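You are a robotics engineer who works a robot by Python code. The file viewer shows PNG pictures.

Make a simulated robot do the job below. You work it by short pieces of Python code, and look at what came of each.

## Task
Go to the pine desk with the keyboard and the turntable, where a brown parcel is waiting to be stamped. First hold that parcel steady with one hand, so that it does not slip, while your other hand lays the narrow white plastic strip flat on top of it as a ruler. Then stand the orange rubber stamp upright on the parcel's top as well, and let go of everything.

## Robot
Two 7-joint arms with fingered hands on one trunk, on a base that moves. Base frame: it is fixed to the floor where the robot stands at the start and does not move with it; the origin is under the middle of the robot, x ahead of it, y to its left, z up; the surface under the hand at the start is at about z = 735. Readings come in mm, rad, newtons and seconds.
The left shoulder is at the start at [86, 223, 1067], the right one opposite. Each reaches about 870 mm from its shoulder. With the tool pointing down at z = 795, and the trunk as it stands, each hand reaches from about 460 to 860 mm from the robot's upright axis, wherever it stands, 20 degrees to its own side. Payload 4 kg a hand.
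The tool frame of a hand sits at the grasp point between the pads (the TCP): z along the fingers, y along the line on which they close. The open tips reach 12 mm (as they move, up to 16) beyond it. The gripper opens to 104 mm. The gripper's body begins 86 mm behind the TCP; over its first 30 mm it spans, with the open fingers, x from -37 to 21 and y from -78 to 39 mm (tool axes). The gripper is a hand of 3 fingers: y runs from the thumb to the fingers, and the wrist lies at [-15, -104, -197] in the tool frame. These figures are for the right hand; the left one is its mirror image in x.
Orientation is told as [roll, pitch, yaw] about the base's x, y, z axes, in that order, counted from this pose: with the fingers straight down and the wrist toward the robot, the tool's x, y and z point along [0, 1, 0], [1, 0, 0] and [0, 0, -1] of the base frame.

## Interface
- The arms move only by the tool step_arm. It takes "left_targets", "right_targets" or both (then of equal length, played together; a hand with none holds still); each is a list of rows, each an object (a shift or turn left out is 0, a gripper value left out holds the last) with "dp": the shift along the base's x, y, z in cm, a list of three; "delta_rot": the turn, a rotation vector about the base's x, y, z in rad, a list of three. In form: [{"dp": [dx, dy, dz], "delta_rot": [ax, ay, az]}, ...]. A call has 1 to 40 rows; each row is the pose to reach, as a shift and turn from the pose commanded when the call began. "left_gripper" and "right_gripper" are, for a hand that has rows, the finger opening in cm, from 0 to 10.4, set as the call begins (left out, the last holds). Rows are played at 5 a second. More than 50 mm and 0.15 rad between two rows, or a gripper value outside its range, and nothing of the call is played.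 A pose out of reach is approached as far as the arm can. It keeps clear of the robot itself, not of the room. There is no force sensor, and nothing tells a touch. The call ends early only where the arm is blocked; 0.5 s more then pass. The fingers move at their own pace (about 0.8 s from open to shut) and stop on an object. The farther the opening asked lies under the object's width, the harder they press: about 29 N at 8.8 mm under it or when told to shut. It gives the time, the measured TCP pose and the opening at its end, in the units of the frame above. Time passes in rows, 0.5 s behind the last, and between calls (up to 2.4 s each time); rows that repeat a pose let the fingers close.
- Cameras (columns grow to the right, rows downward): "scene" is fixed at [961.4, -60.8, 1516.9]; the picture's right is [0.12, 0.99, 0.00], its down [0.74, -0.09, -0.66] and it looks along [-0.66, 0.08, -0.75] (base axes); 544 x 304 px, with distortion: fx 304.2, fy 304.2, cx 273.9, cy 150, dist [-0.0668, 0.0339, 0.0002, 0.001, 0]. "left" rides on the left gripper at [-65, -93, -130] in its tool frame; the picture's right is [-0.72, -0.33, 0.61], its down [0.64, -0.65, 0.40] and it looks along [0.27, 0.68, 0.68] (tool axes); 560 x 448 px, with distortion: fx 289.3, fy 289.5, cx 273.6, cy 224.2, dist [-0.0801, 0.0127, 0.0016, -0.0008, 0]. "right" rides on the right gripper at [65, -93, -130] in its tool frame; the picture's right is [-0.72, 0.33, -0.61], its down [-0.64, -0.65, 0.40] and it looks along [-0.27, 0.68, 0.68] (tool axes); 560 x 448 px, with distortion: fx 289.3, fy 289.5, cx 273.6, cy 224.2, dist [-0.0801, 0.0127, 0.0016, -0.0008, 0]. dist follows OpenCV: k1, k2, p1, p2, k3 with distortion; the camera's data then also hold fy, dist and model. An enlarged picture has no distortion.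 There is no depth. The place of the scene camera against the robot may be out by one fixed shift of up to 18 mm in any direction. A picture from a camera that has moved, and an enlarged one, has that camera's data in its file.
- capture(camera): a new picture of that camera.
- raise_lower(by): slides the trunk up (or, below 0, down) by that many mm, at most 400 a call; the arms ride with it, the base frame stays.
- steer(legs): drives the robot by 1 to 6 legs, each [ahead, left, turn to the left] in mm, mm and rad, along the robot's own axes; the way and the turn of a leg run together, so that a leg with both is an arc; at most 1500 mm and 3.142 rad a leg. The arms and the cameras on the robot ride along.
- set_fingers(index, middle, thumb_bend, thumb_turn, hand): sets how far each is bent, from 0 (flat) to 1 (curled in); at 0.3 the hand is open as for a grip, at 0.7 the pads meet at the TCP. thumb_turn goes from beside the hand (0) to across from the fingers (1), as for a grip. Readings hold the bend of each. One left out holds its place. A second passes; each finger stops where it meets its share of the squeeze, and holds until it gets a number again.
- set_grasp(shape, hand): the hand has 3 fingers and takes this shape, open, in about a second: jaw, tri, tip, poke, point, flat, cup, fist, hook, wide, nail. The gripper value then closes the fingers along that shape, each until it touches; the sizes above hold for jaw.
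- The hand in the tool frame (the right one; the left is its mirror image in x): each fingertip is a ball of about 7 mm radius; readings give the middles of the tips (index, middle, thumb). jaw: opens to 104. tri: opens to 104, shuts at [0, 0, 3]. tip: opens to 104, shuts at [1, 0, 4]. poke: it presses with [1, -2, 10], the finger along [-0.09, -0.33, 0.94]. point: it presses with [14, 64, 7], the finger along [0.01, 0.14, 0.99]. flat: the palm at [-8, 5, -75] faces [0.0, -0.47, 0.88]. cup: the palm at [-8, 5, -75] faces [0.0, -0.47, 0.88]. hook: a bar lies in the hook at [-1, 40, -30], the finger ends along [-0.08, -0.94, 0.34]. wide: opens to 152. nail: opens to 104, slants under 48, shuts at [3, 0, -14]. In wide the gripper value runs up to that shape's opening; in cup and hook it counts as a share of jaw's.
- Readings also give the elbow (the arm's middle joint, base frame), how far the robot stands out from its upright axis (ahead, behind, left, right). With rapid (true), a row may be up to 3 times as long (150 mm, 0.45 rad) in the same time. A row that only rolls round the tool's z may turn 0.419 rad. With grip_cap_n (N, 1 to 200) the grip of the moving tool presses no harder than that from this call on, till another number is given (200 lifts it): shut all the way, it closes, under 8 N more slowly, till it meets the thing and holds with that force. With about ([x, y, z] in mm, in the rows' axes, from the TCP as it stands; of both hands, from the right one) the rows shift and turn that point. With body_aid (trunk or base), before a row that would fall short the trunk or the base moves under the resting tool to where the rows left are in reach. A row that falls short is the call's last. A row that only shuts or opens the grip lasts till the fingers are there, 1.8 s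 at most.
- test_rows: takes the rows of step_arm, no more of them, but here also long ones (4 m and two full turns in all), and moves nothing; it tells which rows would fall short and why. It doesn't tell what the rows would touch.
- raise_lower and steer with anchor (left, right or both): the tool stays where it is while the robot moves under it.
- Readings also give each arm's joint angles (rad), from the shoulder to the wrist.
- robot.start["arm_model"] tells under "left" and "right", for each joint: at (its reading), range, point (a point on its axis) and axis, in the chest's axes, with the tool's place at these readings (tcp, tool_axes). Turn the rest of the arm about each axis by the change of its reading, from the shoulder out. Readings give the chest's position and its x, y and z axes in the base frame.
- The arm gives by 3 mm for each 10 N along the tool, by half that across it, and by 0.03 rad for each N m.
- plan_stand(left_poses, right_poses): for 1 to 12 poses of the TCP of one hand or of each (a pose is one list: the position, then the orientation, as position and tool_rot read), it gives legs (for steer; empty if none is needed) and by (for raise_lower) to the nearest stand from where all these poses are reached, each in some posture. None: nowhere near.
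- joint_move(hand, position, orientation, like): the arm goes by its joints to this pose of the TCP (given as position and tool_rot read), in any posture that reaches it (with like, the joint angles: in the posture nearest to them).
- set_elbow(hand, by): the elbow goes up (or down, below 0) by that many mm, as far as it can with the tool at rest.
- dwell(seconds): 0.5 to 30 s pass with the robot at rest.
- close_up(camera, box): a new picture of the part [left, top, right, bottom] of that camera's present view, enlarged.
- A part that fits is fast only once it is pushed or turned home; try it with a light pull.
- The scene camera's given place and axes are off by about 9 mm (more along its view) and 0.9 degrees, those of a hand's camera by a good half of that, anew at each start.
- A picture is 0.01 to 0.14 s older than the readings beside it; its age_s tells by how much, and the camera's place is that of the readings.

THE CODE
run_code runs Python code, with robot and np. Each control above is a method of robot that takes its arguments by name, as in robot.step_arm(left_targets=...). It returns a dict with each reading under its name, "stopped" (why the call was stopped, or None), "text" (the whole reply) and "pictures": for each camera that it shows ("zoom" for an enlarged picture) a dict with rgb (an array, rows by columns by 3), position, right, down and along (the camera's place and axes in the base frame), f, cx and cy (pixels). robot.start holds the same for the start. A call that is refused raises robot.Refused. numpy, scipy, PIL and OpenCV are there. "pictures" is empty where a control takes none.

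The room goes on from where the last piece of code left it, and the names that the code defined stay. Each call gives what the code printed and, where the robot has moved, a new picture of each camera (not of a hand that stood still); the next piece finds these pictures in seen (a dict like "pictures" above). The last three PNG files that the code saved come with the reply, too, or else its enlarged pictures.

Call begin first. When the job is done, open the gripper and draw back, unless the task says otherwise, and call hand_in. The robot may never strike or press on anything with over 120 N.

Request:
begin()

```text
The code runs in /workdir/runs/start0.
time_s: 0.0
left_position: [479.3, 237.1, 1036.9]
left_tool_rot: [-0.001, 0.0, 0.0]
left_finger_gap: 103.7
left_shape: jaw
left_bend: [0.3, 0.3, 0.3, 0.97]
left_fingertips: [[-5.7, 58.1, 3.3], [10.6, 58.8, 4.0], [0.2, -58.8, 2.1]]
left_joint angles: [0.89, 1.065, -0.101, 2.243, 1.199, -2.009, 0.916]
left_elbow: [287.7, 469.6, 1015.0]
right_position: [574.2, -205.8, 1026.8]
right_tool_rot: [0.001, 0.001, 0.0]
right_finger_gap: 103.6
right_shape: jaw
right_bend: [0.3, 0.3, 0.3, 0.97]
right_fingertips: [[6.1, 57.7, 3.3], [-10.7, 58.3, 4.4], [-0.6, -59.0, 2.1]]
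right_joint angles: [1.045, 0.922, -0.333, 1.939, 0.991, -1.887, 0.796]
right_elbow: [331.4, -423.7, 1018.9]
trunk travel left (down, up): [-475.0, 465.0]
robot x, y, heading: [-0.1, 3.4, 0.001]
stands out: [652.0, 304.0, 549.0, 505.0]
chest position: [2.1, -0.2, 1059.1]
chest axes: [[1.0, 0.0, -0.0026], [0.0, 1.0, -0.0002], [0.0026, 0.0002, 1.0]]
at 0 s; pictures: scene, right, left
```

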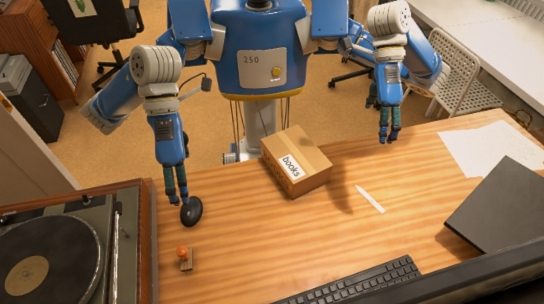

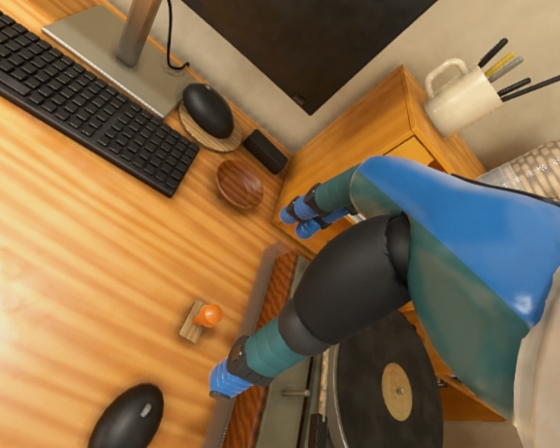

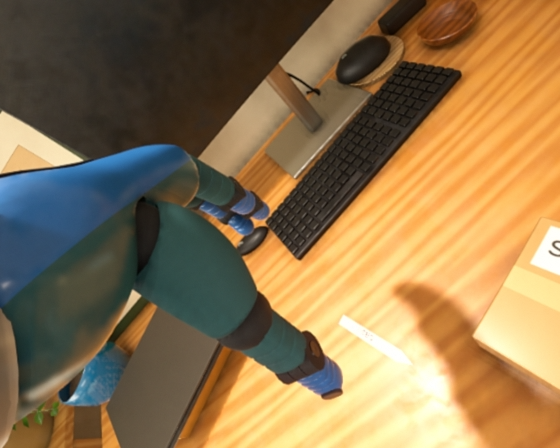

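```python
import numpy as np, cv2, json
from PIL import Image
s=robot.start
print(s.keys())
for k,v in s['pictures'].items():
    print(k,{a:(b if a!='rgb' else b.shape) for a,b in v.items()})
print(json.dumps(s['arm_model'],default=str))
r=robot.close_up(camera='scene',box=[240,110,400,220])
print(r['text'])
print({a:(b if a!='rgb' else b.shape) for a,b in r['pictures']['zoom'].items()})
r2=robot.close_up(camera='scene',box=[140,180,240,290])
r3=robot.close_up(camera='left',box=[320,280,440,400])
```

```text
dict_keys(['stopped', 'text', 'time_s', 'left_position', 'left_tool_rot', 'left_finger_gap', 'left_shape', 'left_bend', 'left_fingertips', 'left_joint angles', 'left_elbow', 'right_position', 'right_tool_rot', 'right_finger_gap', 'right_shape', 'right_bend', 'right_fingertips', 'right_joint angles', 'right_elbow', 'trunk travel left (down, up)', 'robot x, y, heading', 'stands out', 'chest position', 'chest axes', 'pictures', 'arm_model'])
scene {'position': array([ 961.4,  -60.8, 1516.9]), 'right': array([0.1238, 0.9923, 0.    ]), 'down': array([ 0.7414, -0.0925, -0.6646]), 'along': array([-0.6595,  0.0823, -0.7472]), 'f': 304.2, 'cx': 273.9, 'cy': 150.0, 'fy': 304.2, 'dist': array([-0.0668,  0.0339,  0.0002,  0.001 ,  0.    ]), 'model': 'radial', 'age_s': 0.06, 'rgb': (304, 544, 3)}
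right {'position': array([ 482. , -140.2, 1156.7]), 'right': array([ 0.3282, -0.7186,  0.6129]), 'down': array([-0.6529, -0.6415, -0.4026]), 'along': array([ 0.6826, -0.2681, -0.6798]), 'f': 289.3, 'cx': 273.6, 'cy': 224.2, 'fy': 289.5, 'dist': array([-0.0801,  0.0127,  0.0016, -0.0008,  0.    ]), 'model': 'radial', 'age_s': 0.039, 'rgb': (448, 560, 3)}
left {'position': array([ 384.1,  171.7, 1167.3]), 'right': array([-0.3264, -0.719 , -0.6137]), 'down': array([-0.6534,  0.6407, -0.4032]), 'along': array([ 0.683 ,  0.2694, -0.6789]), 'f': 289.3, 'cx': 273.6, 'cy': 224.2, 'fy': 289.5, 'dist': array([-0.0801,  0.0127,  0.0016, -0.0008,  0.    ]), 'model': 'radial', 'age_s': 0.035, 'rgb': (448, 560, 3)}
{"left": {"at": [0.88925, 1.06517, -0.10071, 2.24205, 1.19974, -2.00887, 0.9156], "range": [[-1.15192, 2.96706], [-0.40143, 2.56563], [-2.56563, 2.56563], [0.03491, 2.51327], [-2.86234, 2.86234], [-2.00713, 2.00713], [-3.00197, 3.00197]], "point": [[67.3, 154.8, 1.1], [83.3, 222.5, 8.4], [137.1, 298.9, -13.4], [283.1, 468.7, -44.2], [327.7, 408.5, 31.9], [367.5, 252.3, 178.0], [400.8, 252.3, 134.2]], "axis": [[0.0008, -0.9553, -0.2957], [0.628, -0.2297, 0.7435], [-0.5608, -0.796, 0.2278], [0.4736, -0.5341, -0.7003], [-0.183, 0.7181, -0.6714], [-0.6312, -0.6094, -0.4798], [-0.6049, -0.0004, 0.7963]], "slides": [false, false, false, false, false, false, false], "tcp": [472.7, 237.3, -18.9], "tool_axes": [[-0.0004, 1.0, 0.0002], [1.0, 0.0004, 0.0039], [0.0039, 0.0002, -1.0]]}, "right": {"at": [1.0451, 0.92136, -0.33371, 1.93906, 0.99082, -1.88618, 0.79674], "range": [[-1.15192, 2.96706], [-0.40143, 2.56563], [-2.56563, 2.56563], [0.03491, 2.51327], [-2.86234, 2.86234], [-2.00713, 2.00713], [-3.00197, 3.00197]], "point": [[67.3, -155.2, 1.0], [85.1, -222.2, 10.9], [152.7, -287.1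, -9.9], [329.5, -424.7, -39.9], [391.0, -369.0, 27.2], [465.3, -221.0, 168.4], [498.6, -221.0, 124.6]], "axis": [[-0.0008, -0.9554, 0.2953], [-0.4997, -0.2554, -0.8277], [0.7038, -0.6767, -0.2161], [-0.3134, -0.5688, 0.7604], [0.3413, 0.6798, 0.6491], [0.5695, -0.699, 0.4326], [0.6051, 0.0002, -0.7962]], "slides": [false, false, false, false, false, false, false], "tcp": [570.5, -205.9, -28.4], "tool_axes": [[-0.0002, 1.0, 0.0], [1.0, 0.0002, 0.0041], [0.0041, 0.0, -1.0]]}}
2.76 times; it has an f, cx and cy of its own
{'position': array([ 961.4,  -60.8, 1516.9]), 'right': array([0.1238, 0.9923, 0.    ]), 'down': array([ 0.7414, -0.0925, -0.6646]), 'along': array([-0.6595,  0.0823, -0.7472]), 'f': 839.4, 'cx': 142.8, 'cy': 111.4, 'age_s': 0.06, 'rgb': (307, 544, 3)}
at 0 s; pictures: 002_zoom.png, 003_zoom.png, 004_zoom.png
```

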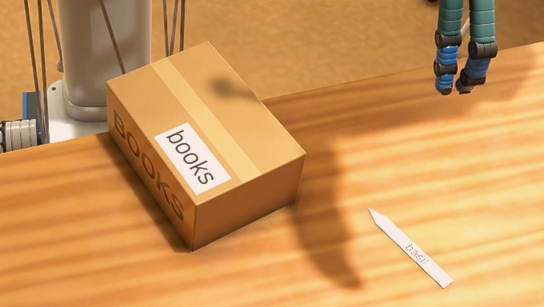

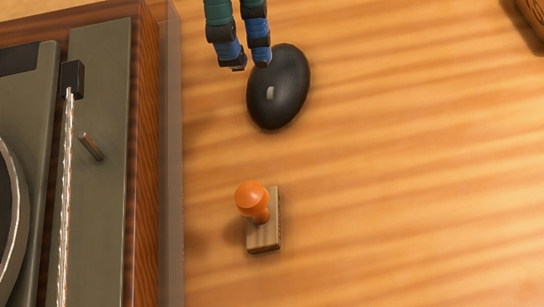

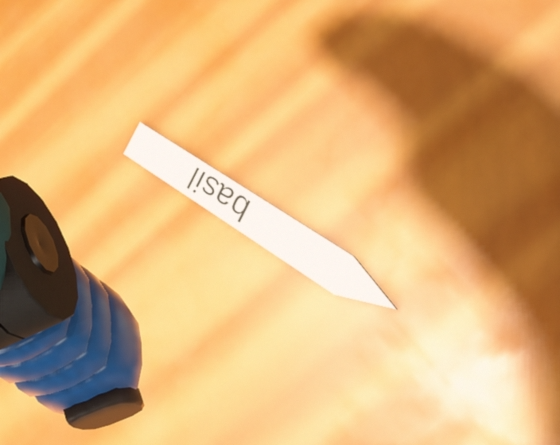

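```python
def ray(p,u,v):
    f=p['f'];fy=p.get('fy',f)
    if 'dist' in p and p['dist'] is not None:
        K=np.array([[f,0,p['cx']],[0,fy,p['cy']],[0,0,1.]])
        x,y=cv2.undistortPoints(np.array([[[u,v]]],float),K,np.array(p['dist'],float))[0,0]
    else:
        x=(u-p['cx'])/f;y=(v-p['cy'])/fy
    d=np.array(p['along'])+x*np.array(p['right'])+y*np.array(p['down'])
    return np.array(p['position'],float),d/np.linalg.norm(d)
def onz(p,u,v,z):
    o,d=ray(p,u,v);return o+d*(z-o[2])/d[2]
def proj(p,X):
    X=np.array(X,float)-p['position']
    c=np.array([X@p['right'],X@p['down'],X@p['along']])
    K=np.array([[p['f'],0,p['cx']],[0,p.get('fy',p['f']),p['cy']],[0,0,1.]])
    return cv2.projectPoints(c[None],np.zeros(3),np.zeros(3),K,np.array(p.get('dist',np.zeros(5)),float))[0][0,0]
def tri(*rs):
    A=np.zeros((3,3));b=np.zeros(3)
    for o,d in rs:
        M=np.eye(3)-np.outer(d,d);A+=M;b+=M@o
    X=np.linalg.solve(A,b)
    return X,[round(float(np.linalg.norm(np.cross(X-o,d))),1) for o,d in rs]
np.set_printoptions(precision=2,suppress=True)
Z1=r['pictures']['zoom'];Z2=r2['pictures']['zoom'];Z3=r3['pictures']['zoom']
print('tip',tri(ray(Z1,369,208),ray(Z3,397,309)))
print('c1',tri(ray(Z1,453,281),ray(Z3,123,153)),tri(ray(Z1,444,288),ray(Z3,140,122)))
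for uv in [(397,309),(123,153),(140,122)]: print(onz(Z3,*uv,736))
for uv in [(369,208),(453,281),(444,288)]: print(onz(Z1,*uv,736))
print('box bottom')
for uv in [(193,251),(295,203),(108,132)]: print(onz(Z1,*uv,735))
for z in (800,810,820):
  print(z,[onz(Z1,*uv,z) for uv in [(195,205),(306,153),(208,41),(106,81)]])
L=s['pictures']['left'];R=s['pictures']['right']
print(tri(ray(Z1,306,153),ray(L,474,335)),tri(ray(Z1,195,205),ray(L,542,218)))
print('stamp',tri(ray(Z2,251,196),ray(R,210,315)))
print([onz(Z2,*uv,735) for uv in [(247,254),(280,249)]])
print('edge',[onz(Z1,*uv,735) for uv in [(0,153),(100,133),(300,92),(540,42)]])
```

```text
tip (array([452.59, 256.06, 742.27]), [1.9, 1.9])
c1 (array([553.65, 317.35, 742.19]), [0.0, 0.0]) (array([560.65, 304.01, 742.57]), [0.8, 0.8])
[453.03 255.37 736.  ]
[556.11 319.42 736.  ]
[563.13 305.23 736.  ]
[448.67 260.65 736.  ]
[550.39 320.41 736.  ]
[557.23 307.99 736.  ]
box bottom
[479.35  54.3  735.  ]
[430.92 179.7  735.  ]
[299.39 -20.97 735.  ]
800 [array([464.62,  55.9 , 800.  ]), array([411.24, 187.91, 800.  ]), array([223.14, 112.48, 800.  ]), array([275.58, -19.02, 800.  ])]
810 [array([471.55,  54.27, 810.  ]), array([418.92, 184.44, 810.  ]), array([233.44, 110.07, 810.  ]), array([285.15, -19.6 , 810.  ])]
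820 [array([478.48,  52.64, 820.  ]), array([426.59, 180.97, 820.  ]), array([243.73, 107.65, 820.  ]), array([294.72, -20.18, 820.  ])]
(array([433.03, 174.95, 829.55]), [2.8, 2.8]) (array([483.51,  50.24, 828.32]), [1.3, 1.3])
stamp (array([ 631.91, -251.26,  805.23]), [4.8, 4.8])
[array([ 656.62, -263.93,  735.  ]), array([ 655.76, -233.71,  735.  ])]
edge [array([ 316.13, -152.1 ,  735.  ]), array([299.77, -30.8 , 735.  ]), array([263.25, 227.96, 735.  ]), array([213.43, 571.16, 735.  ])]
at 0 s; pictures: none, as the robot has not moved
```

```python
from scipy.spatial.transform import Rotation as Rot
R0=np.array([[0,1,0],[1,0,0],[0,0,-1.]]).T
def Rof(rpy): return Rot.from_euler('xyz',rpy).as_matrix()@R0
def rpyof(Rm): return Rot.from_matrix(Rm@R0.T).as_euler('xyz')
last=dict(s)
def upd(r):
    global last
    for k,v in r.items():
        if k not in('pictures',): last[k]=v
    return r
def pose(h): return np.array(last[h+'_position'],float),Rof(last[h+'_tool_rot'])
cmd={h:pose(h) for h in('left','right')}
def mkrows(h,wps,step=30,rstep=0.1,n=None):
    p0,Ra=cmd[h];rows=[];pp,Rp=p0,Ra
    for p,Rm in wps:
        p=np.array(p,float)
        rv=Rot.from_matrix(Rm@Rp.T).as_rotvec()
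        k=n or max(1,int(np.ceil(max(np.linalg.norm(p-pp)/step,np.linalg.norm(rv)/rstep))))
        for i in range(1,k+1):
            pi=pp+(p-pp)*i/k;Ri=Rot.from_rotvec(rv*i/k).as_matrix()@Rp
            rows.append({'dp':[float(a) for a in (pi-p0)/10],'delta_rot':[float(a) for a in Rot.from_matrix(Ri@Ra.T).as_rotvec()]})
        pp,Rp=p,Rm
    return rows
def show(h):
    print(h,'pos',last[h+'_position'],'rot',last[h+'_tool_rot'],'gap',last[h+'_finger_gap'],'q',last[h+'_joint angles'],'elbow',last[h+'_elbow'],'t',last['time_s'])
def go(h,p,Rm=None,grip=None,step=30,rstep=0.1,hold=0,via=(),**kw):
    if Rm is None: Rm=cmd[h][1]
    rows=mkrows(h,list(via)+[(p,Rm)],step,rstep);rows+=[rows[-1]]*hold
    a={h+'_targets':rows}
    if grip is not None:a[h+'_gripper']=grip
    r=upd(robot.step_arm(**a,**kw))
    if r['stopped']:
        print('STOPPED',r['stopped']);print(r['text']);cmd[h]=pose(h)
    else: cmd[h]=(np.array(p,float),Rm)
    show(h);print(' err',pose(h)[0]-np.array(p))
    return r
def test(h,wps):
    r=robot.test_rows(**{h+'_targets':mkrows(h,wps,80,0.25)});print(h,r['text']);return r
Y=lambda d:Rof([0,0,np.radians(d)])
S=s['pictures']['scene']
for uv in [(130,70),(100,90),(95,85),(333,85),(345,65),(370,80),(225,160)]: print(uv,onz(S,*uv,30))
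test('left',[([505,283,850],Y(-62)),([505,283,740],Y(-62))])
test('left',[([400,110,900],Y(-69)),([400,110,830],Y(-69))])
test('right',[([310,55,950],Y(111)),([310,55,810],Y(111))])
test('right',[([450,105,950],Y(111)),([450,105,810],Y(111))])
test('right',[([632,-250,900],Y(0)),([632,-250,780],Y(0))])
test('right',[([632,-250,900],Y(60)),([632,-250,780],Y(60)),([632,-250,950],Y(60)),([400,50,950],Y(60)),([400,50,880],Y(60))])
```

```text
(130, 70) [-1436.54 -1031.      30.  ]
(100, 90) [-1176.21 -1223.29    30.  ]
(95, 85) [-1253.13 -1284.32    30.  ]
(333, 85) [-993.18  666.97   30.  ]
(345, 65) [-1266.95   847.39    30.  ]
(370, 80) [-1025.55   992.47    30.  ]
(225, 160) [-304.98 -216.66   30.  ]
left every row is in reach
left fingertips at the last pose, as now bent (base frame): [[525.0, 229.0, 738.0], [540.0, 236.0, 737.0], [475.0, 335.0, 739.0]]
left every row is in reach
left fingertips at the last pose, as now bent (base frame): [[413.0, 54.0, 828.0], [429.0, 59.0, 827.0], [377.0, 165.0, 829.0]]
right every row is in reach
right fingertips at the last pose, as now bent (base frame): [[284.0, 107.0, 809.0], [300.0, 114.0, 808.0], [332.0, 0.0, 810.0]]
right every row is in reach
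right fingertips at the last pose, as now bent (base frame): [[424.0, 157.0, 809.0], [440.0, 164.0, 808.0], [472.0, 50.0, 810.0]]
right every row is in reach
right fingertips at the last pose, as now bent (base frame): [[691.0, -244.0, 779.0], [692.0, -261.0, 778.0], [574.0, -250.0, 780.0]]
right every row is in reach
right fingertips at the last pose, as now bent (base frame): [[424.0, 103.0, 879.0], [440.0, 96.0, 878.0], [371.0, -1.0, 880.0]]
at 0 s; pictures: scene
```

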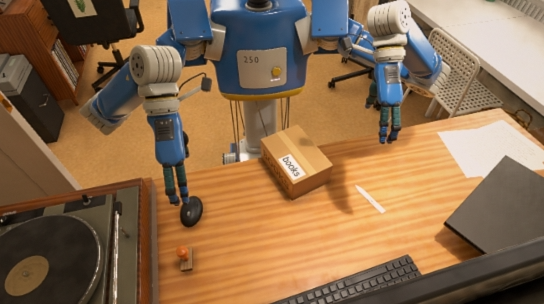

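```python
ra=go('left',[500,300,920],Y(-62))
rb=go('right',[440,-90,1000],Y(80))
```

```text
left pos [497.7, 299.2, 922.0] rot [-0.001, -0.003, -1.081] gap 103.7 q [0.457, 1.077, 0.044, 1.894, 1.63, -1.609, -0.494] elbow [206.7, 497.2, 948.9] t 3.3
 err [-2.3 -0.8  2. ]
right pos [440.6, -89.9, 1000.3] rot [-0.002, 0.0, 1.392] gap 103.6 q [0.963, 0.85, -0.309, 2.096, 1.682, -1.649, -0.105] elbow [332.3, -414.2, 985.7] t 7.1
 err [0.6 0.1 0.3]
at 7 s; pictures: scene, right, left
```

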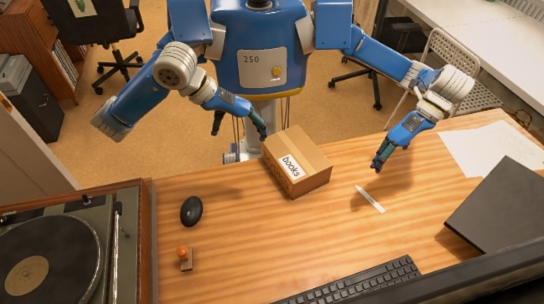

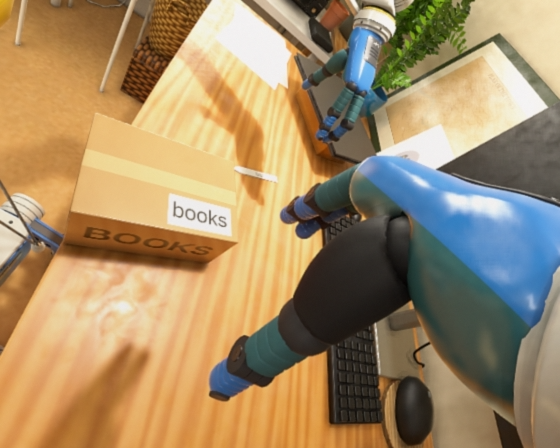

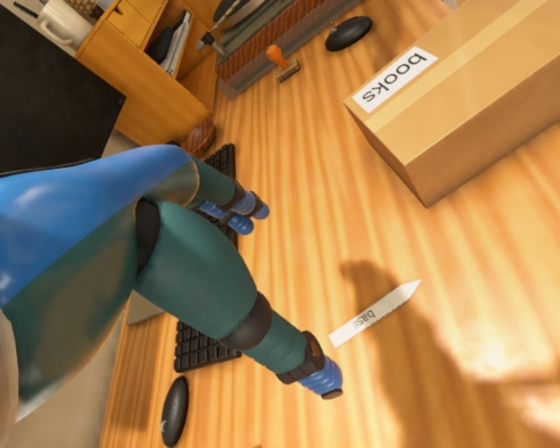

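```python
def zoom(cam,box):
    return robot.close_up(camera=cam,box=box)['pictures']['zoom']
L1=seen['left'];R1=seen['right']
ZR1=zoom('right',[50,100,290,280])
ZL1=zoom('left',[315,255,435,365])
ZL2=zoom('left',[320,20,560,220])
```

```text
at 7 s; pictures: 015_zoom.png, 016_zoom.png, 017_zoom.png
```

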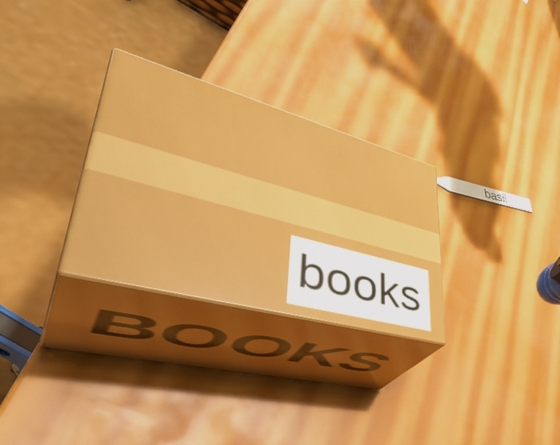

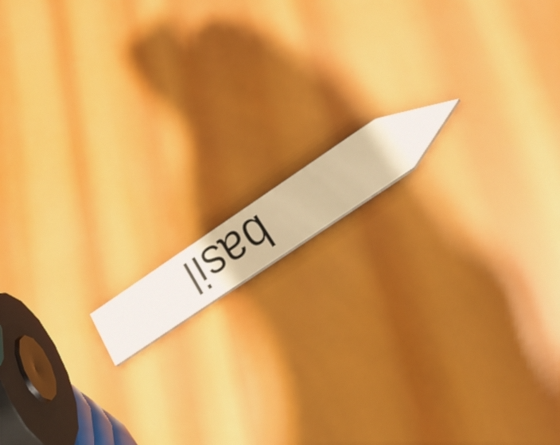

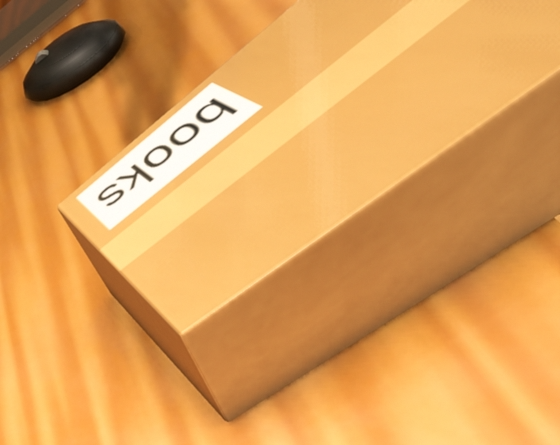

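```python
print('FL top',tri(ray(ZR1,437,166),ray(ZL2,183,334),ray(L,474,335)),tri(ray(ZR1,437,166),ray(ZL2,183,334),ray(Z1,306,153)))
print('FR top',tri(ray(ZR1,445,344),ray(ZL2,58,208),ray(L,542,218)),tri(ray(ZR1,445,344),ray(ZL2,58,208),ray(Z1,195,205)))
print('NL top',tri(ray(ZR1,113,48),ray(Z1,208,41)))
print('NR top',tri(ray(ZR1,59,273),ray(Z1,106,81)))
print('FR bot',tri(ray(ZR1,378,389),ray(Z1,193,251)),tri(ray(ZR1,378,389),ray(ZL2,110,294)))
print('FL bot',tri(ray(ZL2,227,421),ray(Z1,295,203)))
print('label',tri(ray(ZR1,291,236),ray(ZL2,263,106)),tri(ray(ZR1,287,303),ray(ZL2,213,83)),tri(ray(ZR1,431,331),ray(ZL2,76,198)),tri(ray(ZR1,428,270),ray(ZL2,109,229)))
print('tip',tri(ray(ZL1,459,99),ray(Z3,397,309)),tri(ray(ZL1,459,99),ray(Z3,397,309),ray(Z1,369,208)))
print('c1',tri(ray(ZL1,117,365),ray(Z3,123,153)),tri(ray(ZL1,117,365),ray(Z3,123,153),ray(ZR1,529,199)))
print('c2',tri(ray(ZL1,90,315),ray(Z3,140,122)),tri(ray(ZL1,90,315),ray(Z3,140,122),ray(ZR1,533,212)))
for z in (735,738,741):
  print(z,[onz(ZL1,*uv,z) for uv in [(459,99),(117,365),(90,315),(375,119),(415,166)]])
for z in (822,826,830):
  P=[onz(ZR1,*uv,z) for uv in [(437,166),(445,344),(59,273),(113,48)]]
  print(z,P,[np.linalg.norm(P[i]-P[i-1]).round(1) for i in range(4)])
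```

```text
FL top (array([433.62, 173.98, 826.83]), [3.5, 2.6, 2.1]) (array([433.89, 176.69, 827.85]), [3.4, 2.6, 1.6])
FR top (array([485.3 ,  48.38, 824.64]), [2.1, 1.1, 1.4]) (array([484.9 ,  50.2 , 826.05]), [2.8, 1.3, 2.2])
NL top (array([252.53, 104.39, 825.32]), [2.8, 2.8])
NR top (array([304.3 , -22.91, 827.54]), [2.8, 2.8])
FR bot (array([484.74,  50.26, 740.34]), [3.6, 3.6]) (array([486.6 ,  48.55, 736.56]), [0.3, 0.3])
FL bot (array([433.55, 177.34, 740.48]), [1.2, 1.2])
label (array([376.46,  57.24, 825.89]), [1.8, 1.8]) (array([392.36,  18.6 , 825.43]), [1.6, 1.6]) (array([473.8 ,  50.82, 826.06]), [1.5, 1.5]) (array([457.58,  89.87, 826.89]), [1.5, 1.5])
tip (array([452.74, 254.94, 738.23]), [0.1, 0.1]) (array([452.39, 256.13, 742.  ]), [0.3, 1.9, 2.0])
c1 (array([554.07, 317.89, 740.1 ]), [0.4, 0.4]) (array([556.58, 317.92, 738.56]), [2.0, 1.6, 3.3])
c2 (array([561.68, 304.11, 739.72]), [0.1, 0.1]) (array([564.04, 304.02, 739.21]), [1.8, 2.1, 3.8])
735 [array([453.39, 253.94, 735.  ]), array([556.22, 317.26, 735.  ]), array([564.29, 303.39, 735.  ]), array([475.09, 256.26, 735.  ]), array([467.09, 270.07, 735.  ])]
738 [array([452.85, 254.87, 738.  ]), array([554.71, 317.59, 738.  ]), array([562.7 , 303.85, 738.  ]), array([474.35, 257.17, 738.  ]), array([466.42, 270.85, 738.  ])]
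741 [array([452.31, 255.8 , 741.  ]), array([553.19, 317.92, 741.  ]), array([561.11, 304.32, 741.  ]), array([473.6 , 258.08, 741.  ]), array([465.75, 271.63, 741.  ])]
822 [array([438.4 , 181.55, 822.  ]), array([488.66,  51.17, 822.  ]), array([304.72, -23.1 , 822.  ]), array([253.45, 104.17, 822.  ])] [np.float64(200.5), np.float64(139.7), np.float64(198.4), np.float64(137.2)]
826 [array([437.37, 177.01, 826.  ]), array([486.98,  48.32, 826.  ]), array([305.42, -24.99, 826.  ]), array([254.82, 100.63, 826.  ])] [np.float64(197.9), np.float64(137.9), np.float64(195.8), np.float64(135.4)]
830 [array([436.34, 172.47, 830.  ]), array([485.29,  45.47, 830.  ]), array([306.12, -26.88, 830.  ]), array([256.18,  97.1 , 830.  ])] [np.float64(195.3), np.float64(136.1), np.float64(193.2), np.float64(133.7)]
at 7 s; pictures: none, as the robot has not moved
```

```python
r=upd(robot.set_grasp(shape='nail',hand='left'));print(r['text'])
r=go('left',[510,285.4,800],Y(-62),grip=2.6,hold=3)
print(r['text'])
```

```text
time_s: 8.0
left_position: [497.3, 299.7, 922.4]
left_tool_rot: [-0.001, -0.003, -1.081]
left_finger_gap: 102.9
left_shape: nail
left_bend: [0.31, 0.92, 0.3, 0.97]
left_fingertips: [[-0.5, 57.5, 3.1], [9.2, -2.8, -45.2], [0.2, -58.8, 2.1]]
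left_joint angles: [0.457, 1.077, 0.045, 1.895, 1.634, -1.611, -0.492]
left_elbow: [206.7, 497.2, 948.9]
right_position: [440.6, -90.0, 1000.4]
right_tool_rot: [-0.002, 0.0, 1.39]
right_finger_gap: 103.6
right_shape: jaw
right_bend: [0.3, 0.3, 0.3, 0.97]
right_fingertips: [[6.1, 57.7, 3.3], [-10.7, 58.3, 4.4], [-0.6, -59.0, 2.1]]
right_joint angles: [0.963, 0.85, -0.309, 2.096, 1.681, -1.649, -0.105]
right_elbow: [332.3, -414.2, 985.7]
trunk travel left (down, up): [-475.0, 465.0]
robot x, y, heading: [-0.1, 3.4, 0.001]
stands out: [538.0, 304.0, 575.0, 492.0]
chest position: [2.7, 0.2, 1060.2]
chest axes: [[1.0, 0.0, -0.0024], [0.0, 1.0, -0.0007], [0.0024, 0.0007, 1.0]]
left pos [507.0, 286.0, 801.2] rot [-0.001, -0.003, -1.081] gap 25.8 q [0.302, 0.955, -0.077, 1.868, 1.452, -1.431, -0.632] elbow [182.8, 479.2, 896.0] t 10.0
 err [-3.   0.6  1.2]
time_s: 10.0
left_position: [507.0, 286.0, 801.2]
left_tool_rot: [-0.001, -0.003, -1.081]
left_finger_gap: 25.8
left_shape: nail
left_bend: [0.72, 0.93, 0.5, 1.0]
left_fingertips: [[-2.9, 19.1, -14.1], [9.1, -3.5, -48.2], [-2.2, -19.4, -16.0]]
left_joint angles: [0.302, 0.955, -0.077, 1.868, 1.452, -1.431, -0.632]
left_elbow: [182.8, 479.2, 896.0]
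right_position: [440.6, -90.1, 1000.4]
right_tool_rot: [-0.002, 0.0, 1.39]
right_finger_gap: 103.6
right_shape: jaw
right_bend: [0.3, 0.3, 0.3, 0.97]
right_fingertips: [[6.1, 57.7, 3.3], [-10.7, 58.3, 4.4], [-0.6, -59.0, 2.1]]
right_joint angles: [0.963, 0.85, -0.309, 2.096, 1.681, -1.649, -0.105]
right_elbow: [332.3, -414.2, 985.7]
left joints allow a turn about the tool's z of: [2.618, -3.142]
trunk travel left (down, up): [-475.0, 465.0]
robot x, y, heading: [-0.1, 3.4, 0.001]
stands out: [547.0, 304.0, 558.0, 492.0]
chest position: [2.6, 0.1, 1060.2]
chest axes: [[1.0, 0.0, -0.0024], [0.0, 1.0, -0.0006], [0.0024, 0.0006, 1.0]]
at 10 s; pictures: scene, left
```

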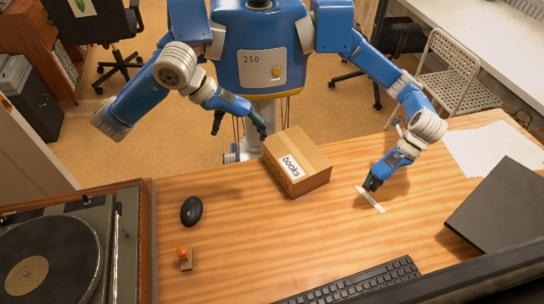

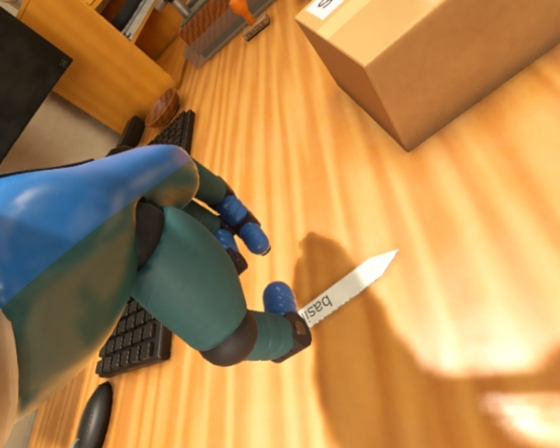

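```python
L2=seen['left']
ZL3=zoom('left',[230,200,410,350])
def tips(h):
    p,Rm=pose(h);return np.array([p+Rm@np.array(t) for t in last[h+'_fingertips']])
T=tips('left');print(T,[proj(ZL3,t) for t in T])
for X in [(452.7,255,738),(474.35,257.17,738),(466.42,270.85,738),(510,285.4,738)]: print(proj(ZL3,X))
ZS=zoom('scene',[330,150,420,225])
```

```text
[[513.42 267.83 815.36]
 [513.36 293.52 849.38]
 [495.92 302.13 817.14]] [array([ 85.97, 131.91]), array([-62.27, 200.29]), array([138.57, 285.87])]
[497.99 143.47]
[410.27 169.59]
[448.69 217.04]
[287.39 298.41]
at 10 s; pictures: 021_zoom.png, 022_zoom.png
```

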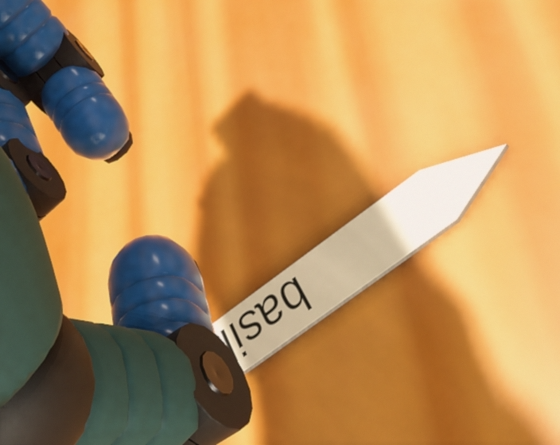

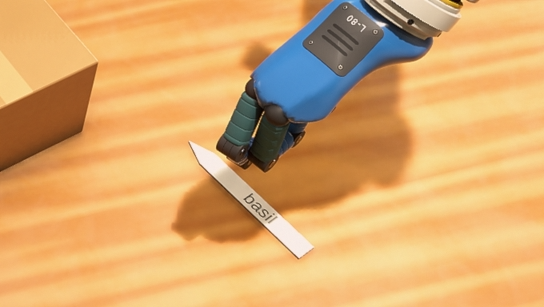

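```python
cmd['left']=pose('left');cmd['right']=pose('right')
r=go('left',[512.3,286.5,743],Y(-62),step=15,hold=2)
L3=seen['left'] if False else r['pictures']['left']
ZL4=zoom('left',[220,190,400,334])
T=tips('left');print(T,[proj(ZL4,t) for t in T])
for X in [(452.7,255,738),(474.35,257.17,738),(466.42,270.85,738),(510,285.4,738)]: print(proj(ZL4,X))
ZS=zoom('scene',[330,160,420,225])
```

```text
left pos [512.1, 286.9, 743.0] rot [-0.001, 0.004, -1.082] gap 27.0 q [0.26, 0.899, -0.141, 1.794, 1.382, -1.351, -0.723] elbow [172.9, 468.0, 873.6] t 11.7
 err [-0.2  0.4  0. ]
Traceback (most recent call last):
  File "code9", line 4, in <module>
    L3=seen['left'] if False else r['pictures']['left']
                                  ~~~~~~~~~~~~~^^^^^^^^
KeyError: 'left'
at 12 s; pictures: scene, left
```

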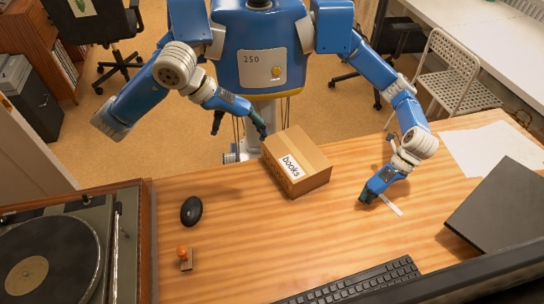

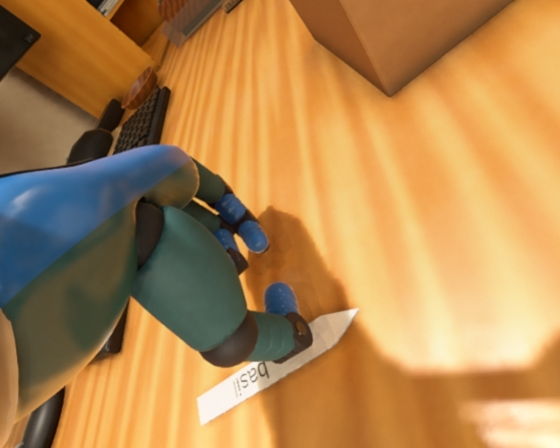

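```python
print(r['text'])
L3=seen['left']
ZL4=zoom('left',[170,200,420,430])
T=tips('left');print(T,[proj(ZL4,t) for t in T])
for X in [(452.7,255,738),(474.35,257.17,738),(466.42,270.85,738),(510,285.4,738)]: print(proj(ZL4,X))
ZS=zoom('scene',[330,160,420,225])
for uv in [(358,308),(197,398),(202,425)]: print(onz(L3,*uv,738))
print(proj(L3,(434,176,736)))
```

```text
time_s: 11.7
left_position: [512.1, 286.9, 743.0]
left_tool_rot: [-0.001, 0.004, -1.082]
left_finger_gap: 27.0
left_shape: nail
left_bend: [0.71, 0.93, 0.5, 1.0]
left_fingertips: [[-2.4, 20.2, -13.3], [9.4, -3.8, -47.4], [-2.7, -21.3, -15.2]]
left_joint angles: [0.26, 0.899, -0.141, 1.794, 1.382, -1.351, -0.723]
left_elbow: [172.9, 468.0, 873.6]
right_position: [441.0, -90.2, 1001.5]
right_tool_rot: [-0.002, -0.002, 1.39]
right_finger_gap: 103.6
right_shape: jaw
right_bend: [0.3, 0.3, 0.3, 0.97]
right_fingertips: [[6.1, 57.7, 3.3], [-10.7, 58.3, 4.4], [-0.6, -59.0, 2.1]]
right_joint angles: [0.965, 0.85, -0.309, 2.094, 1.682, -1.649, -0.105]
right_elbow: [332.3, -414.2, 985.7]
left joints allow a turn about the tool's z of: [2.618, -2.094]
trunk travel left (down, up): [-475.0, 465.0]
robot x, y, heading: [-0.1, 3.4, 0.001]
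stands out: [553.0, 304.0, 546.0, 492.0]
chest position: [2.7, 0.1, 1060.2]
chest axes: [[1.0, 0.0, -0.0024], [0.0, 1.0, -0.0006], [0.0024, 0.0006, 1.0]]
[[519.5  267.9  756.22]
 [518.75 294.52 790.41]
 [499.76 304.39 758.29]] [array([205.9 ,  92.68]), array([114.13, 141.82]), array([245.98, 199.02])]
[423.47  25.58]
[355.99  50.87]
[383.59  85.44]
[260.56 155.43]
[466.52 304.02 738.  ]
[577.62 351.   738.  ]
[569.57 365.03 738.  ]
[387.35 102.77]
at 12 s; pictures: 025_zoom.png, 026_zoom.png
```

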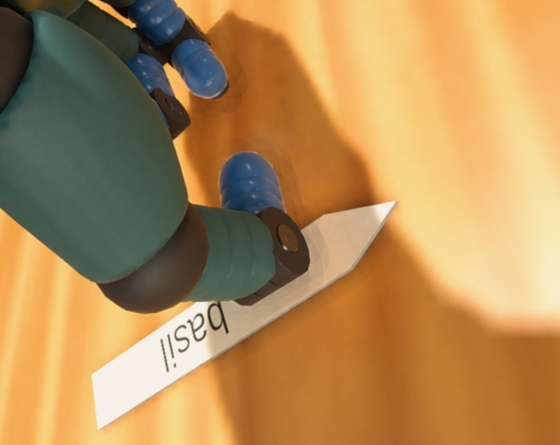

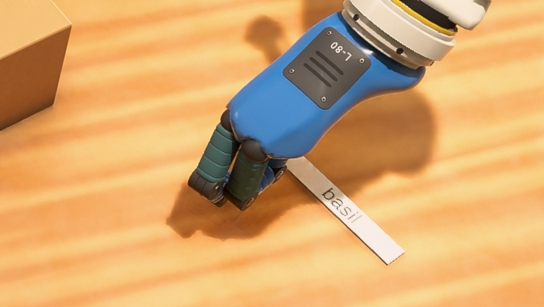

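```python
print('FLbot',tri(ray(ZL2,227,421),ray(L2,408,151),ray(L3,389,96)))
r=go('left',[512.3,286.5,790],Y(-62),step=15)
r=go('left',[526,335,790],Y(-63),step=15,hold=2)
print(last['left_fingertips'])
ZL5=zoom('left',[230,200,410,350])
ZS=zoom('scene',[330,160,420,225])
```

```text
FLbot (array([431.4 , 177.06, 740.76]), [1.4, 1.5, 0.5])
left pos [512.2, 285.7, 791.1] rot [0.002, 0.006, -1.079] gap 27.0 q [0.309, 0.948, -0.101, 1.843, 1.435, -1.417, -0.648] elbow [184.3, 477.4, 892.0] t 12.9
 err [-0.1 -0.8  1.1]
left pos [525.3, 334.3, 790.0] rot [-0.002, 0.003, -1.099] gap 27.0 q [0.325, 0.977, -0.061, 1.693, 1.508, -1.452, -0.806] elbow [182.1, 483.5, 903.3] t 14.3
 err [-0.7 -0.7  0. ]
[[-2.4, 20.2, -13.3], [9.4, -3.8, -47.4], [-2.7, -21.3, -15.2]]
at 14 s; pictures: scene, left, 029_zoom.png, 030_zoom.png
```

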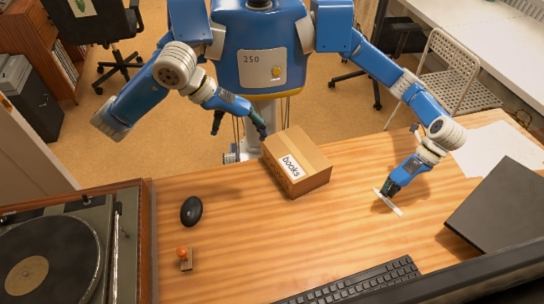

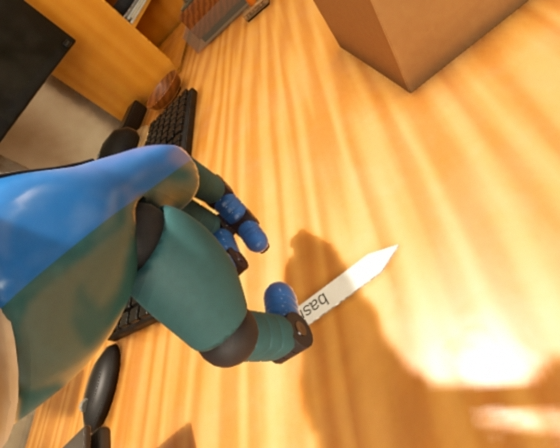

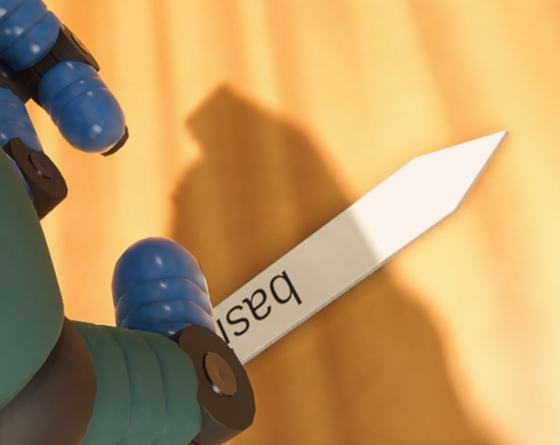

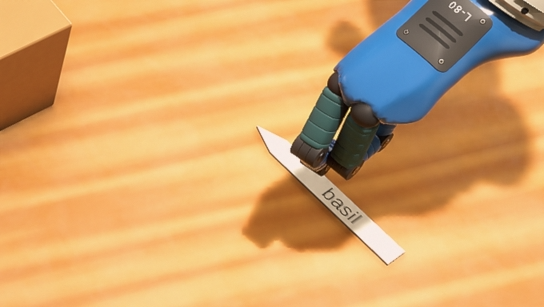

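```python
from scipy.optimize import least_squares
L4=seen['left']
def corr(p,c):
    q=dict(p);A=np.array([p['right'],p['down'],p['along']],float).T
    B=A@Rot.from_rotvec(c[:3]).as_matrix()
    q['position']=np.array(p['position'])+A@c[3:6];q['right'],q['down'],q['along']=B.T
    return q
obs=[('L',Z3,'tip',(397,309)),('L',Z3,'c1',(123,153)),('L',Z3,'c2',(140,122)),('L',Z3,'s1',(355,256)),('L',Z3,'s2',(333,294)),
('L',ZL1,'tip',(459,99)),('L',ZL1,'c1',(117,365)),('L',ZL1,'c2',(90,315)),('L',ZL1,'s1',(375,119)),('L',ZL1,'s2',(415,166)),
('L',ZL3,'tip',(507,144)),('L',ZL3,'s1',(418,171)),('L',ZL3,'s2',(459,218)),
('L',ZL4,'ntip',(396,201)),('L',ZL4,'nc1',(99,428)),('L',ZL4,'nc2',(92,375)),('L',ZL4,'ns1',(325,214)),('L',ZL4,'ns2',(353,268)),
('L',ZL5,'ntip',(507,130)),('L',ZL5,'ns1',(414,158)),('L',ZL5,'ns2',(455,208)),
('L',L,'FL',(474,335)),('L',L,'FR',(542,218)),('L',ZL2,'FL',(183,334)),('L',ZL2,'FR',(58,208)),('L',ZL2,'FLb',(227,421)),('L',L2,'FLb',(408,151)),('L',L3,'FLb',(389,96)),('L',L4,'FLb',(411,92)),('L',L2,'FL',(364,68)),('L',L2,'FR',(295,17)),
('R',ZR1,'FL',(437,166)),('R',ZR1,'FR',(445,344)),('R',ZR1,'NR',(59,273)),('R',ZR1,'NL',(113,48)),('R',ZR1,'FRb',(378,389)),('R',ZR1,'c1',(529,199)),('R',ZR1,'c2',(533,212)),
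('S',Z1,'FL',(306,153)),('S',Z1,'FR',(195,205)),('S',Z1,'NL',(208,41)),('S',Z1,'NR',(106,81)),('S',Z1,'FRb',(193,251)),('S',Z1,'tip',(369,208)),('S',Z1,'c1',(453,281)),('S',Z1,'c2',(444,288)),
('S',ZS,'ntip',(257,126)),('S',ZS,'nc1',(405,252)),('S',ZS,'nc2',(387,264)),('S',ZS,'FL',(72,25)),('S',ZS,'FLb',(54,104)),
('L',ZL2,'l1',(263,106)),('L',ZL2,'l2',(213,83)),('L',ZL2,'l3',(76,198)),('L',ZL2,'l4',(109,229)),('R',ZR1,'l1',(291,236)),('R',ZR1,'l2',(287,303)),('R',ZR1,'l3',(431,331)),('R',ZR1,'l4',(428,270))]
T=tips('left')
fixed=[('L',ZL5,T[0],(93,121),4),('L',ZL5,T[2],(157,279),5)]
flat=['tip','c1','c2','s1','s2','ntip','nc1','nc2','ns1','ns2'];top=['FL','FR','NL','NR','l1','l2','l3','l4'];bot=['FLb','FRb']
def BA():
    names=sorted({o[2] for o in obs})
    X0=[]
    for n in names:
        oo=[o for o in obs if o[2]==n]
        z=738 if n in flat else 826 if n in top else 736 if n in bot else None
        X0.append(onz(oo[0][1],*oo[0][3],z) if z else tri(*[ray(o[1],*o[3]) for o in oo])[0])
    x0=np.r_[np.zeros(18),738,826,np.ravel(X0)]
    def un(x): return {k:x[6*i:6*i+6] for i,k in enumerate('LRS')},dict(zip(names,x[20:].reshape(-1,3)))
    def f(x):
        C,P=un(x);res=[]
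        for c,p,n,uv in obs:
            q=corr(p,C[c]);d=np.linalg.norm(P[n]-q['position'])
            res+=list((proj(q,P[n])-uv)/np.hypot(1.0,(0.7 if c!='S' else 0.3)*p['f']/d))
        for c,p,X,uv,sg in fixed: res+=list((proj(corr(p,C[c]),X)-uv)/sg)
        for k,sc in zip('LRS',(1,1,1.8)): res+=list(C[k][:3]/(0.006*sc))+list(C[k][3:]/(3*sc*(1.5 if k=='S' else 1)))
        res+=[(P[n][2]-x[18])/0.2 for n in flat if n in P]+[(P[n][2]-x[19])/0.3 for n in top if n in P]+[(P[n][2]-x[18]+1.5)/1 for n in bot if n in P]
        return np.array(res)
    o=least_squares(f,x0,x_scale='jac');C,P=un(o.x)
    cov=np.linalg.inv(o.jac.T@o.jac);print('cost',o.cost,len(o.fun),'z',o.x[18:20],np.sqrt(np.diag(cov))[18:20])
    return C,P
C,P=BA()
for k in C:print(k,np.degrees(C[k][:3]),C[k][3:])
for k in P:print(k,P[k])
```

```text
cost 30.33629760917926 160 z [734.58 821.68] [1.1  1.07]
L [ 0.4   0.53 -0.14] [-2.11  3.67  2.25]
R [ 0.06 -0.32 -0.09] [-2.71  2.22 -2.52]
S [-0.38 -0.31  0.08] [ -2.12  -2.54 -13.46]
FL [433.18 174.34 821.56]
FLb [433.18 173.99 734.01]
FR [484.51  46.55 821.51]
FRb [483.73  46.19 732.59]
NL [249.56  98.97 821.65]
NR [301.15 -28.38 821.72]
c1 [555.94 317.27 734.55]
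c2 [563.46 303.6  734.58]
l1 [374.3   54.07 821.76]
l2 [390.38  15.24 821.73]
l3 [472.81  48.55 821.73]
l4 [456.64  87.81 821.8 ]
nc1 [572.65 365.68 734.62]
nc2 [579.37 351.62 734.63]
ns1 [490.3  307.21 734.56]
ns2 [482.62 321.46 734.56]
ntip [468.76 305.59 734.57]
s1 [474.68 257.32 734.55]
s2 [467.09 271.5  734.58]
tip [453.23 255.18 734.54]
at 14 s; pictures: none, as the robot has not moved
```

```python
r=go('left',[530,335.5,750],Y(-63.7),step=8)
r=go('left',[530,335.5,734],Y(-63.7),step=4,hold=2)
print(last['left_fingertips'],tips('left'))
ZL6=zoom('left',[210,190,380,326])
q=corr(ZL6,C['L']);print([proj(q,P[k]) for k in('ntip','ns1','ns2')])
ZS2=zoom('scene',[350,165,420,225])
```

```text
left pos [529.8, 335.7, 750.5] rot [0.005, -0.001, -1.107] gap 27.0 q [0.3, 0.934, -0.098, 1.635, 1.471, -1.398, -0.888] elbow [179.9, 474.8, 889.4] t 15.9
 err [-0.2  0.2  0.5]
left pos [531.2, 335.3, 733.7] rot [0.005, -0.001, -1.107] gap 27.0 q [0.288, 0.916, -0.11, 1.616, 1.457, -1.375, -0.915] elbow [177.1, 471.7, 884.1] t 17.2
 err [ 1.2 -0.2 -0.3]
[[-2.4, 20.2, -13.3], [9.4, -3.8, -47.4], [-2.7, -21.3, -15.2]] [[538.02 316.14 747.01]
 [537.67 342.84 781.14]
 [519.18 353.12 748.87]]
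[array([529.78,  32.17]), array([407.63,  81.82]), array([458.87, 143.67])]
at 17 s; pictures: scene, left, 034_zoom.png, 035_zoom.png
```

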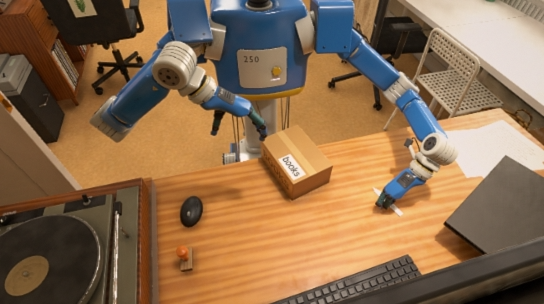

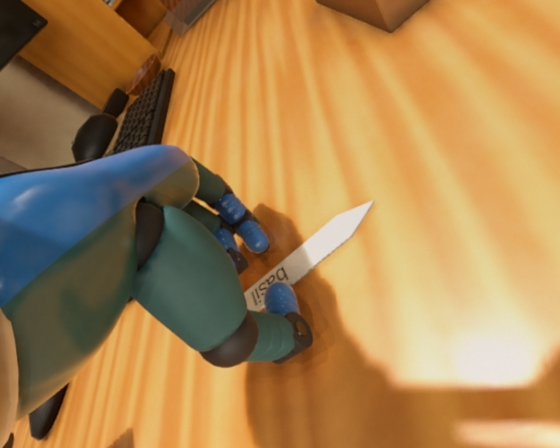

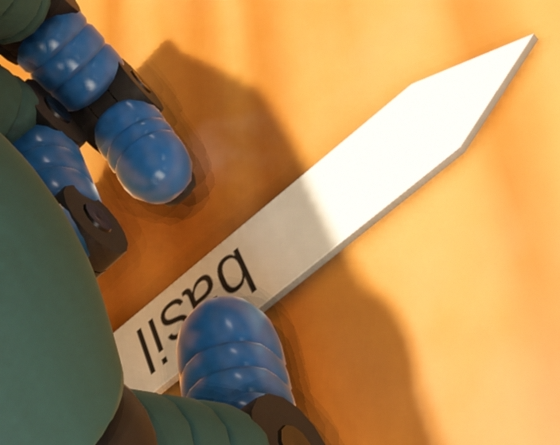

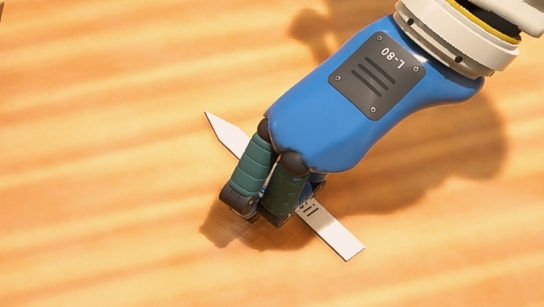

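```python
for z in (731,729,727,725.5):
    r=go('left',[529.5,335.7,z],Y(-63.7),step=4,hold=1)
    print(last['left_fingertips'],last['left_bend'],tips('left')[[0,2]])
    if last['left_position'][2]-z>1.3: break
ZL7=zoom('left',[210,190,380,326])
ZS2=zoom('scene',[360,175,410,220])
```

```text
left pos [530.1, 334.5, 730.8] rot [0.005, -0.001, -1.107] gap 27.0 q [0.284, 0.913, -0.112, 1.611, 1.456, -1.372, -0.92] elbow [179.3, 471.4, 880.3] t 17.8
 err [ 0.6 -1.2 -0.2]
[[-2.4, 20.2, -13.3], [9.4, -3.8, -47.4], [-2.7, -21.3, -15.2]] [0.71, 0.93, 0.5, 1.0] [[536.92 315.34 744.11]
 [518.08 352.32 745.97]]
left pos [529.1, 335.6, 730.3] rot [0.005, -0.001, -1.107] gap 27.0 q [0.283, 0.911, -0.113, 1.611, 1.454, -1.368, -0.922] elbow [178.5, 468.4, 880.7] t 18.2
 err [-0.4 -0.1  1.3]
[[-2.4, 20.2, -13.3], [9.4, -3.8, -47.4], [-2.7, -21.3, -15.2]] [0.71, 0.93, 0.5, 1.0] [[535.92 316.44 743.61]
 [517.08 353.42 745.47]]
left pos [529.6, 334.8, 727.9] rot [0.005, -0.001, -1.107] gap 27.1 q [0.281, 0.909, -0.113, 1.611, 1.452, -1.367, -0.923] elbow [178.5, 468.4, 880.7] t 18.7
 err [ 0.1 -0.9  0.9]
[[-2.3, 20.1, -14.2], [9.4, -3.8, -47.4], [-2.7, -21.3, -15.2]] [0.71, 0.93, 0.5, 1.0] [[536.46 315.78 742.11]
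 [517.58 352.62 743.07]]
left pos [529.5, 334.9, 727.6] rot [0.005, -0.003, -1.107] gap 27.6 q [0.281, 0.909, -0.113, 1.607, 1.454, -1.367, -0.927] elbow [178.5, 468.4, 880.7] t 19.2
 err [ 0.  -0.8  2.1]
[[-2.2, 20.5, -13.7], [9.4, -3.8, -47.4], [-2.7, -21.3, -15.2]] [0.71, 0.93, 0.5, 1.0] [[536.62 315.59 741.35]
 [517.47 352.75 742.72]]
at 19 s; pictures: scene, left, 041_zoom.png, 042_zoom.png
```

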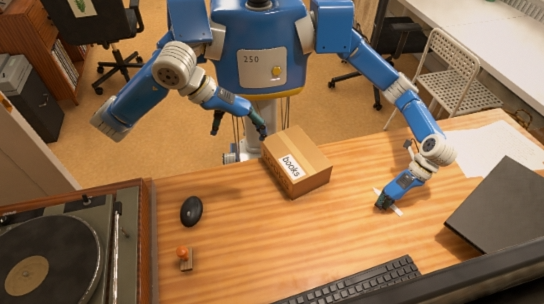

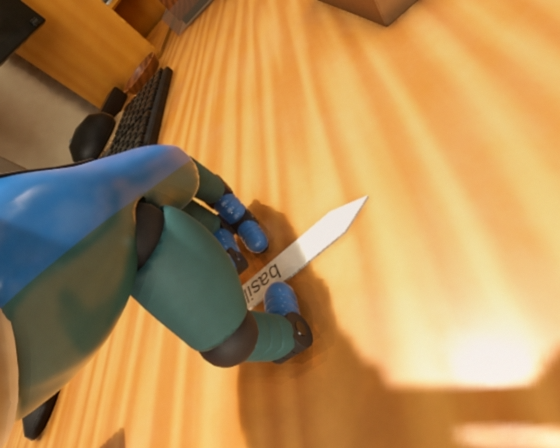

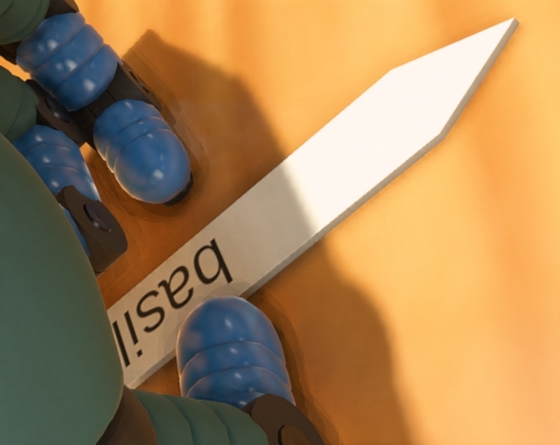

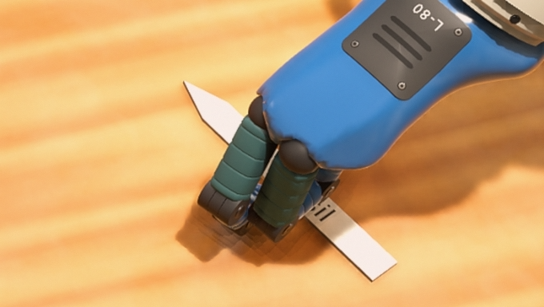

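```python
r=go('left',[529.5,335.7,725.8],Y(-63.7),grip=0,hold=7,grip_cap_n=5)
print(last['left_fingertips'],last['left_bend'],tips('left')[[0,2]])
ZL7=zoom('left',[210,190,380,326])
ZS2=zoom('scene',[360,175,410,220])
```

```text
left pos [529.6, 335.6, 729.1] rot [0.005, -0.001, -1.107] gap 11.0 q [0.281, 0.911, -0.112, 1.609, 1.456, -1.368, -0.927] elbow [178.5, 468.4, 880.7] t 21.5
 err [ 0.1 -0.1  3.3]
[[-3.9, 8.9, -14.3], [9.1, -4.5, -54.3], [-3.1, -18.1, -14.8]] [0.75, 0.97, 0.5, 1.0] [[530.02 325.88 743.39]
 [518.66 350.38 743.87]]
at 22 s; pictures: scene, left, 045_zoom.png, 046_zoom.png
```

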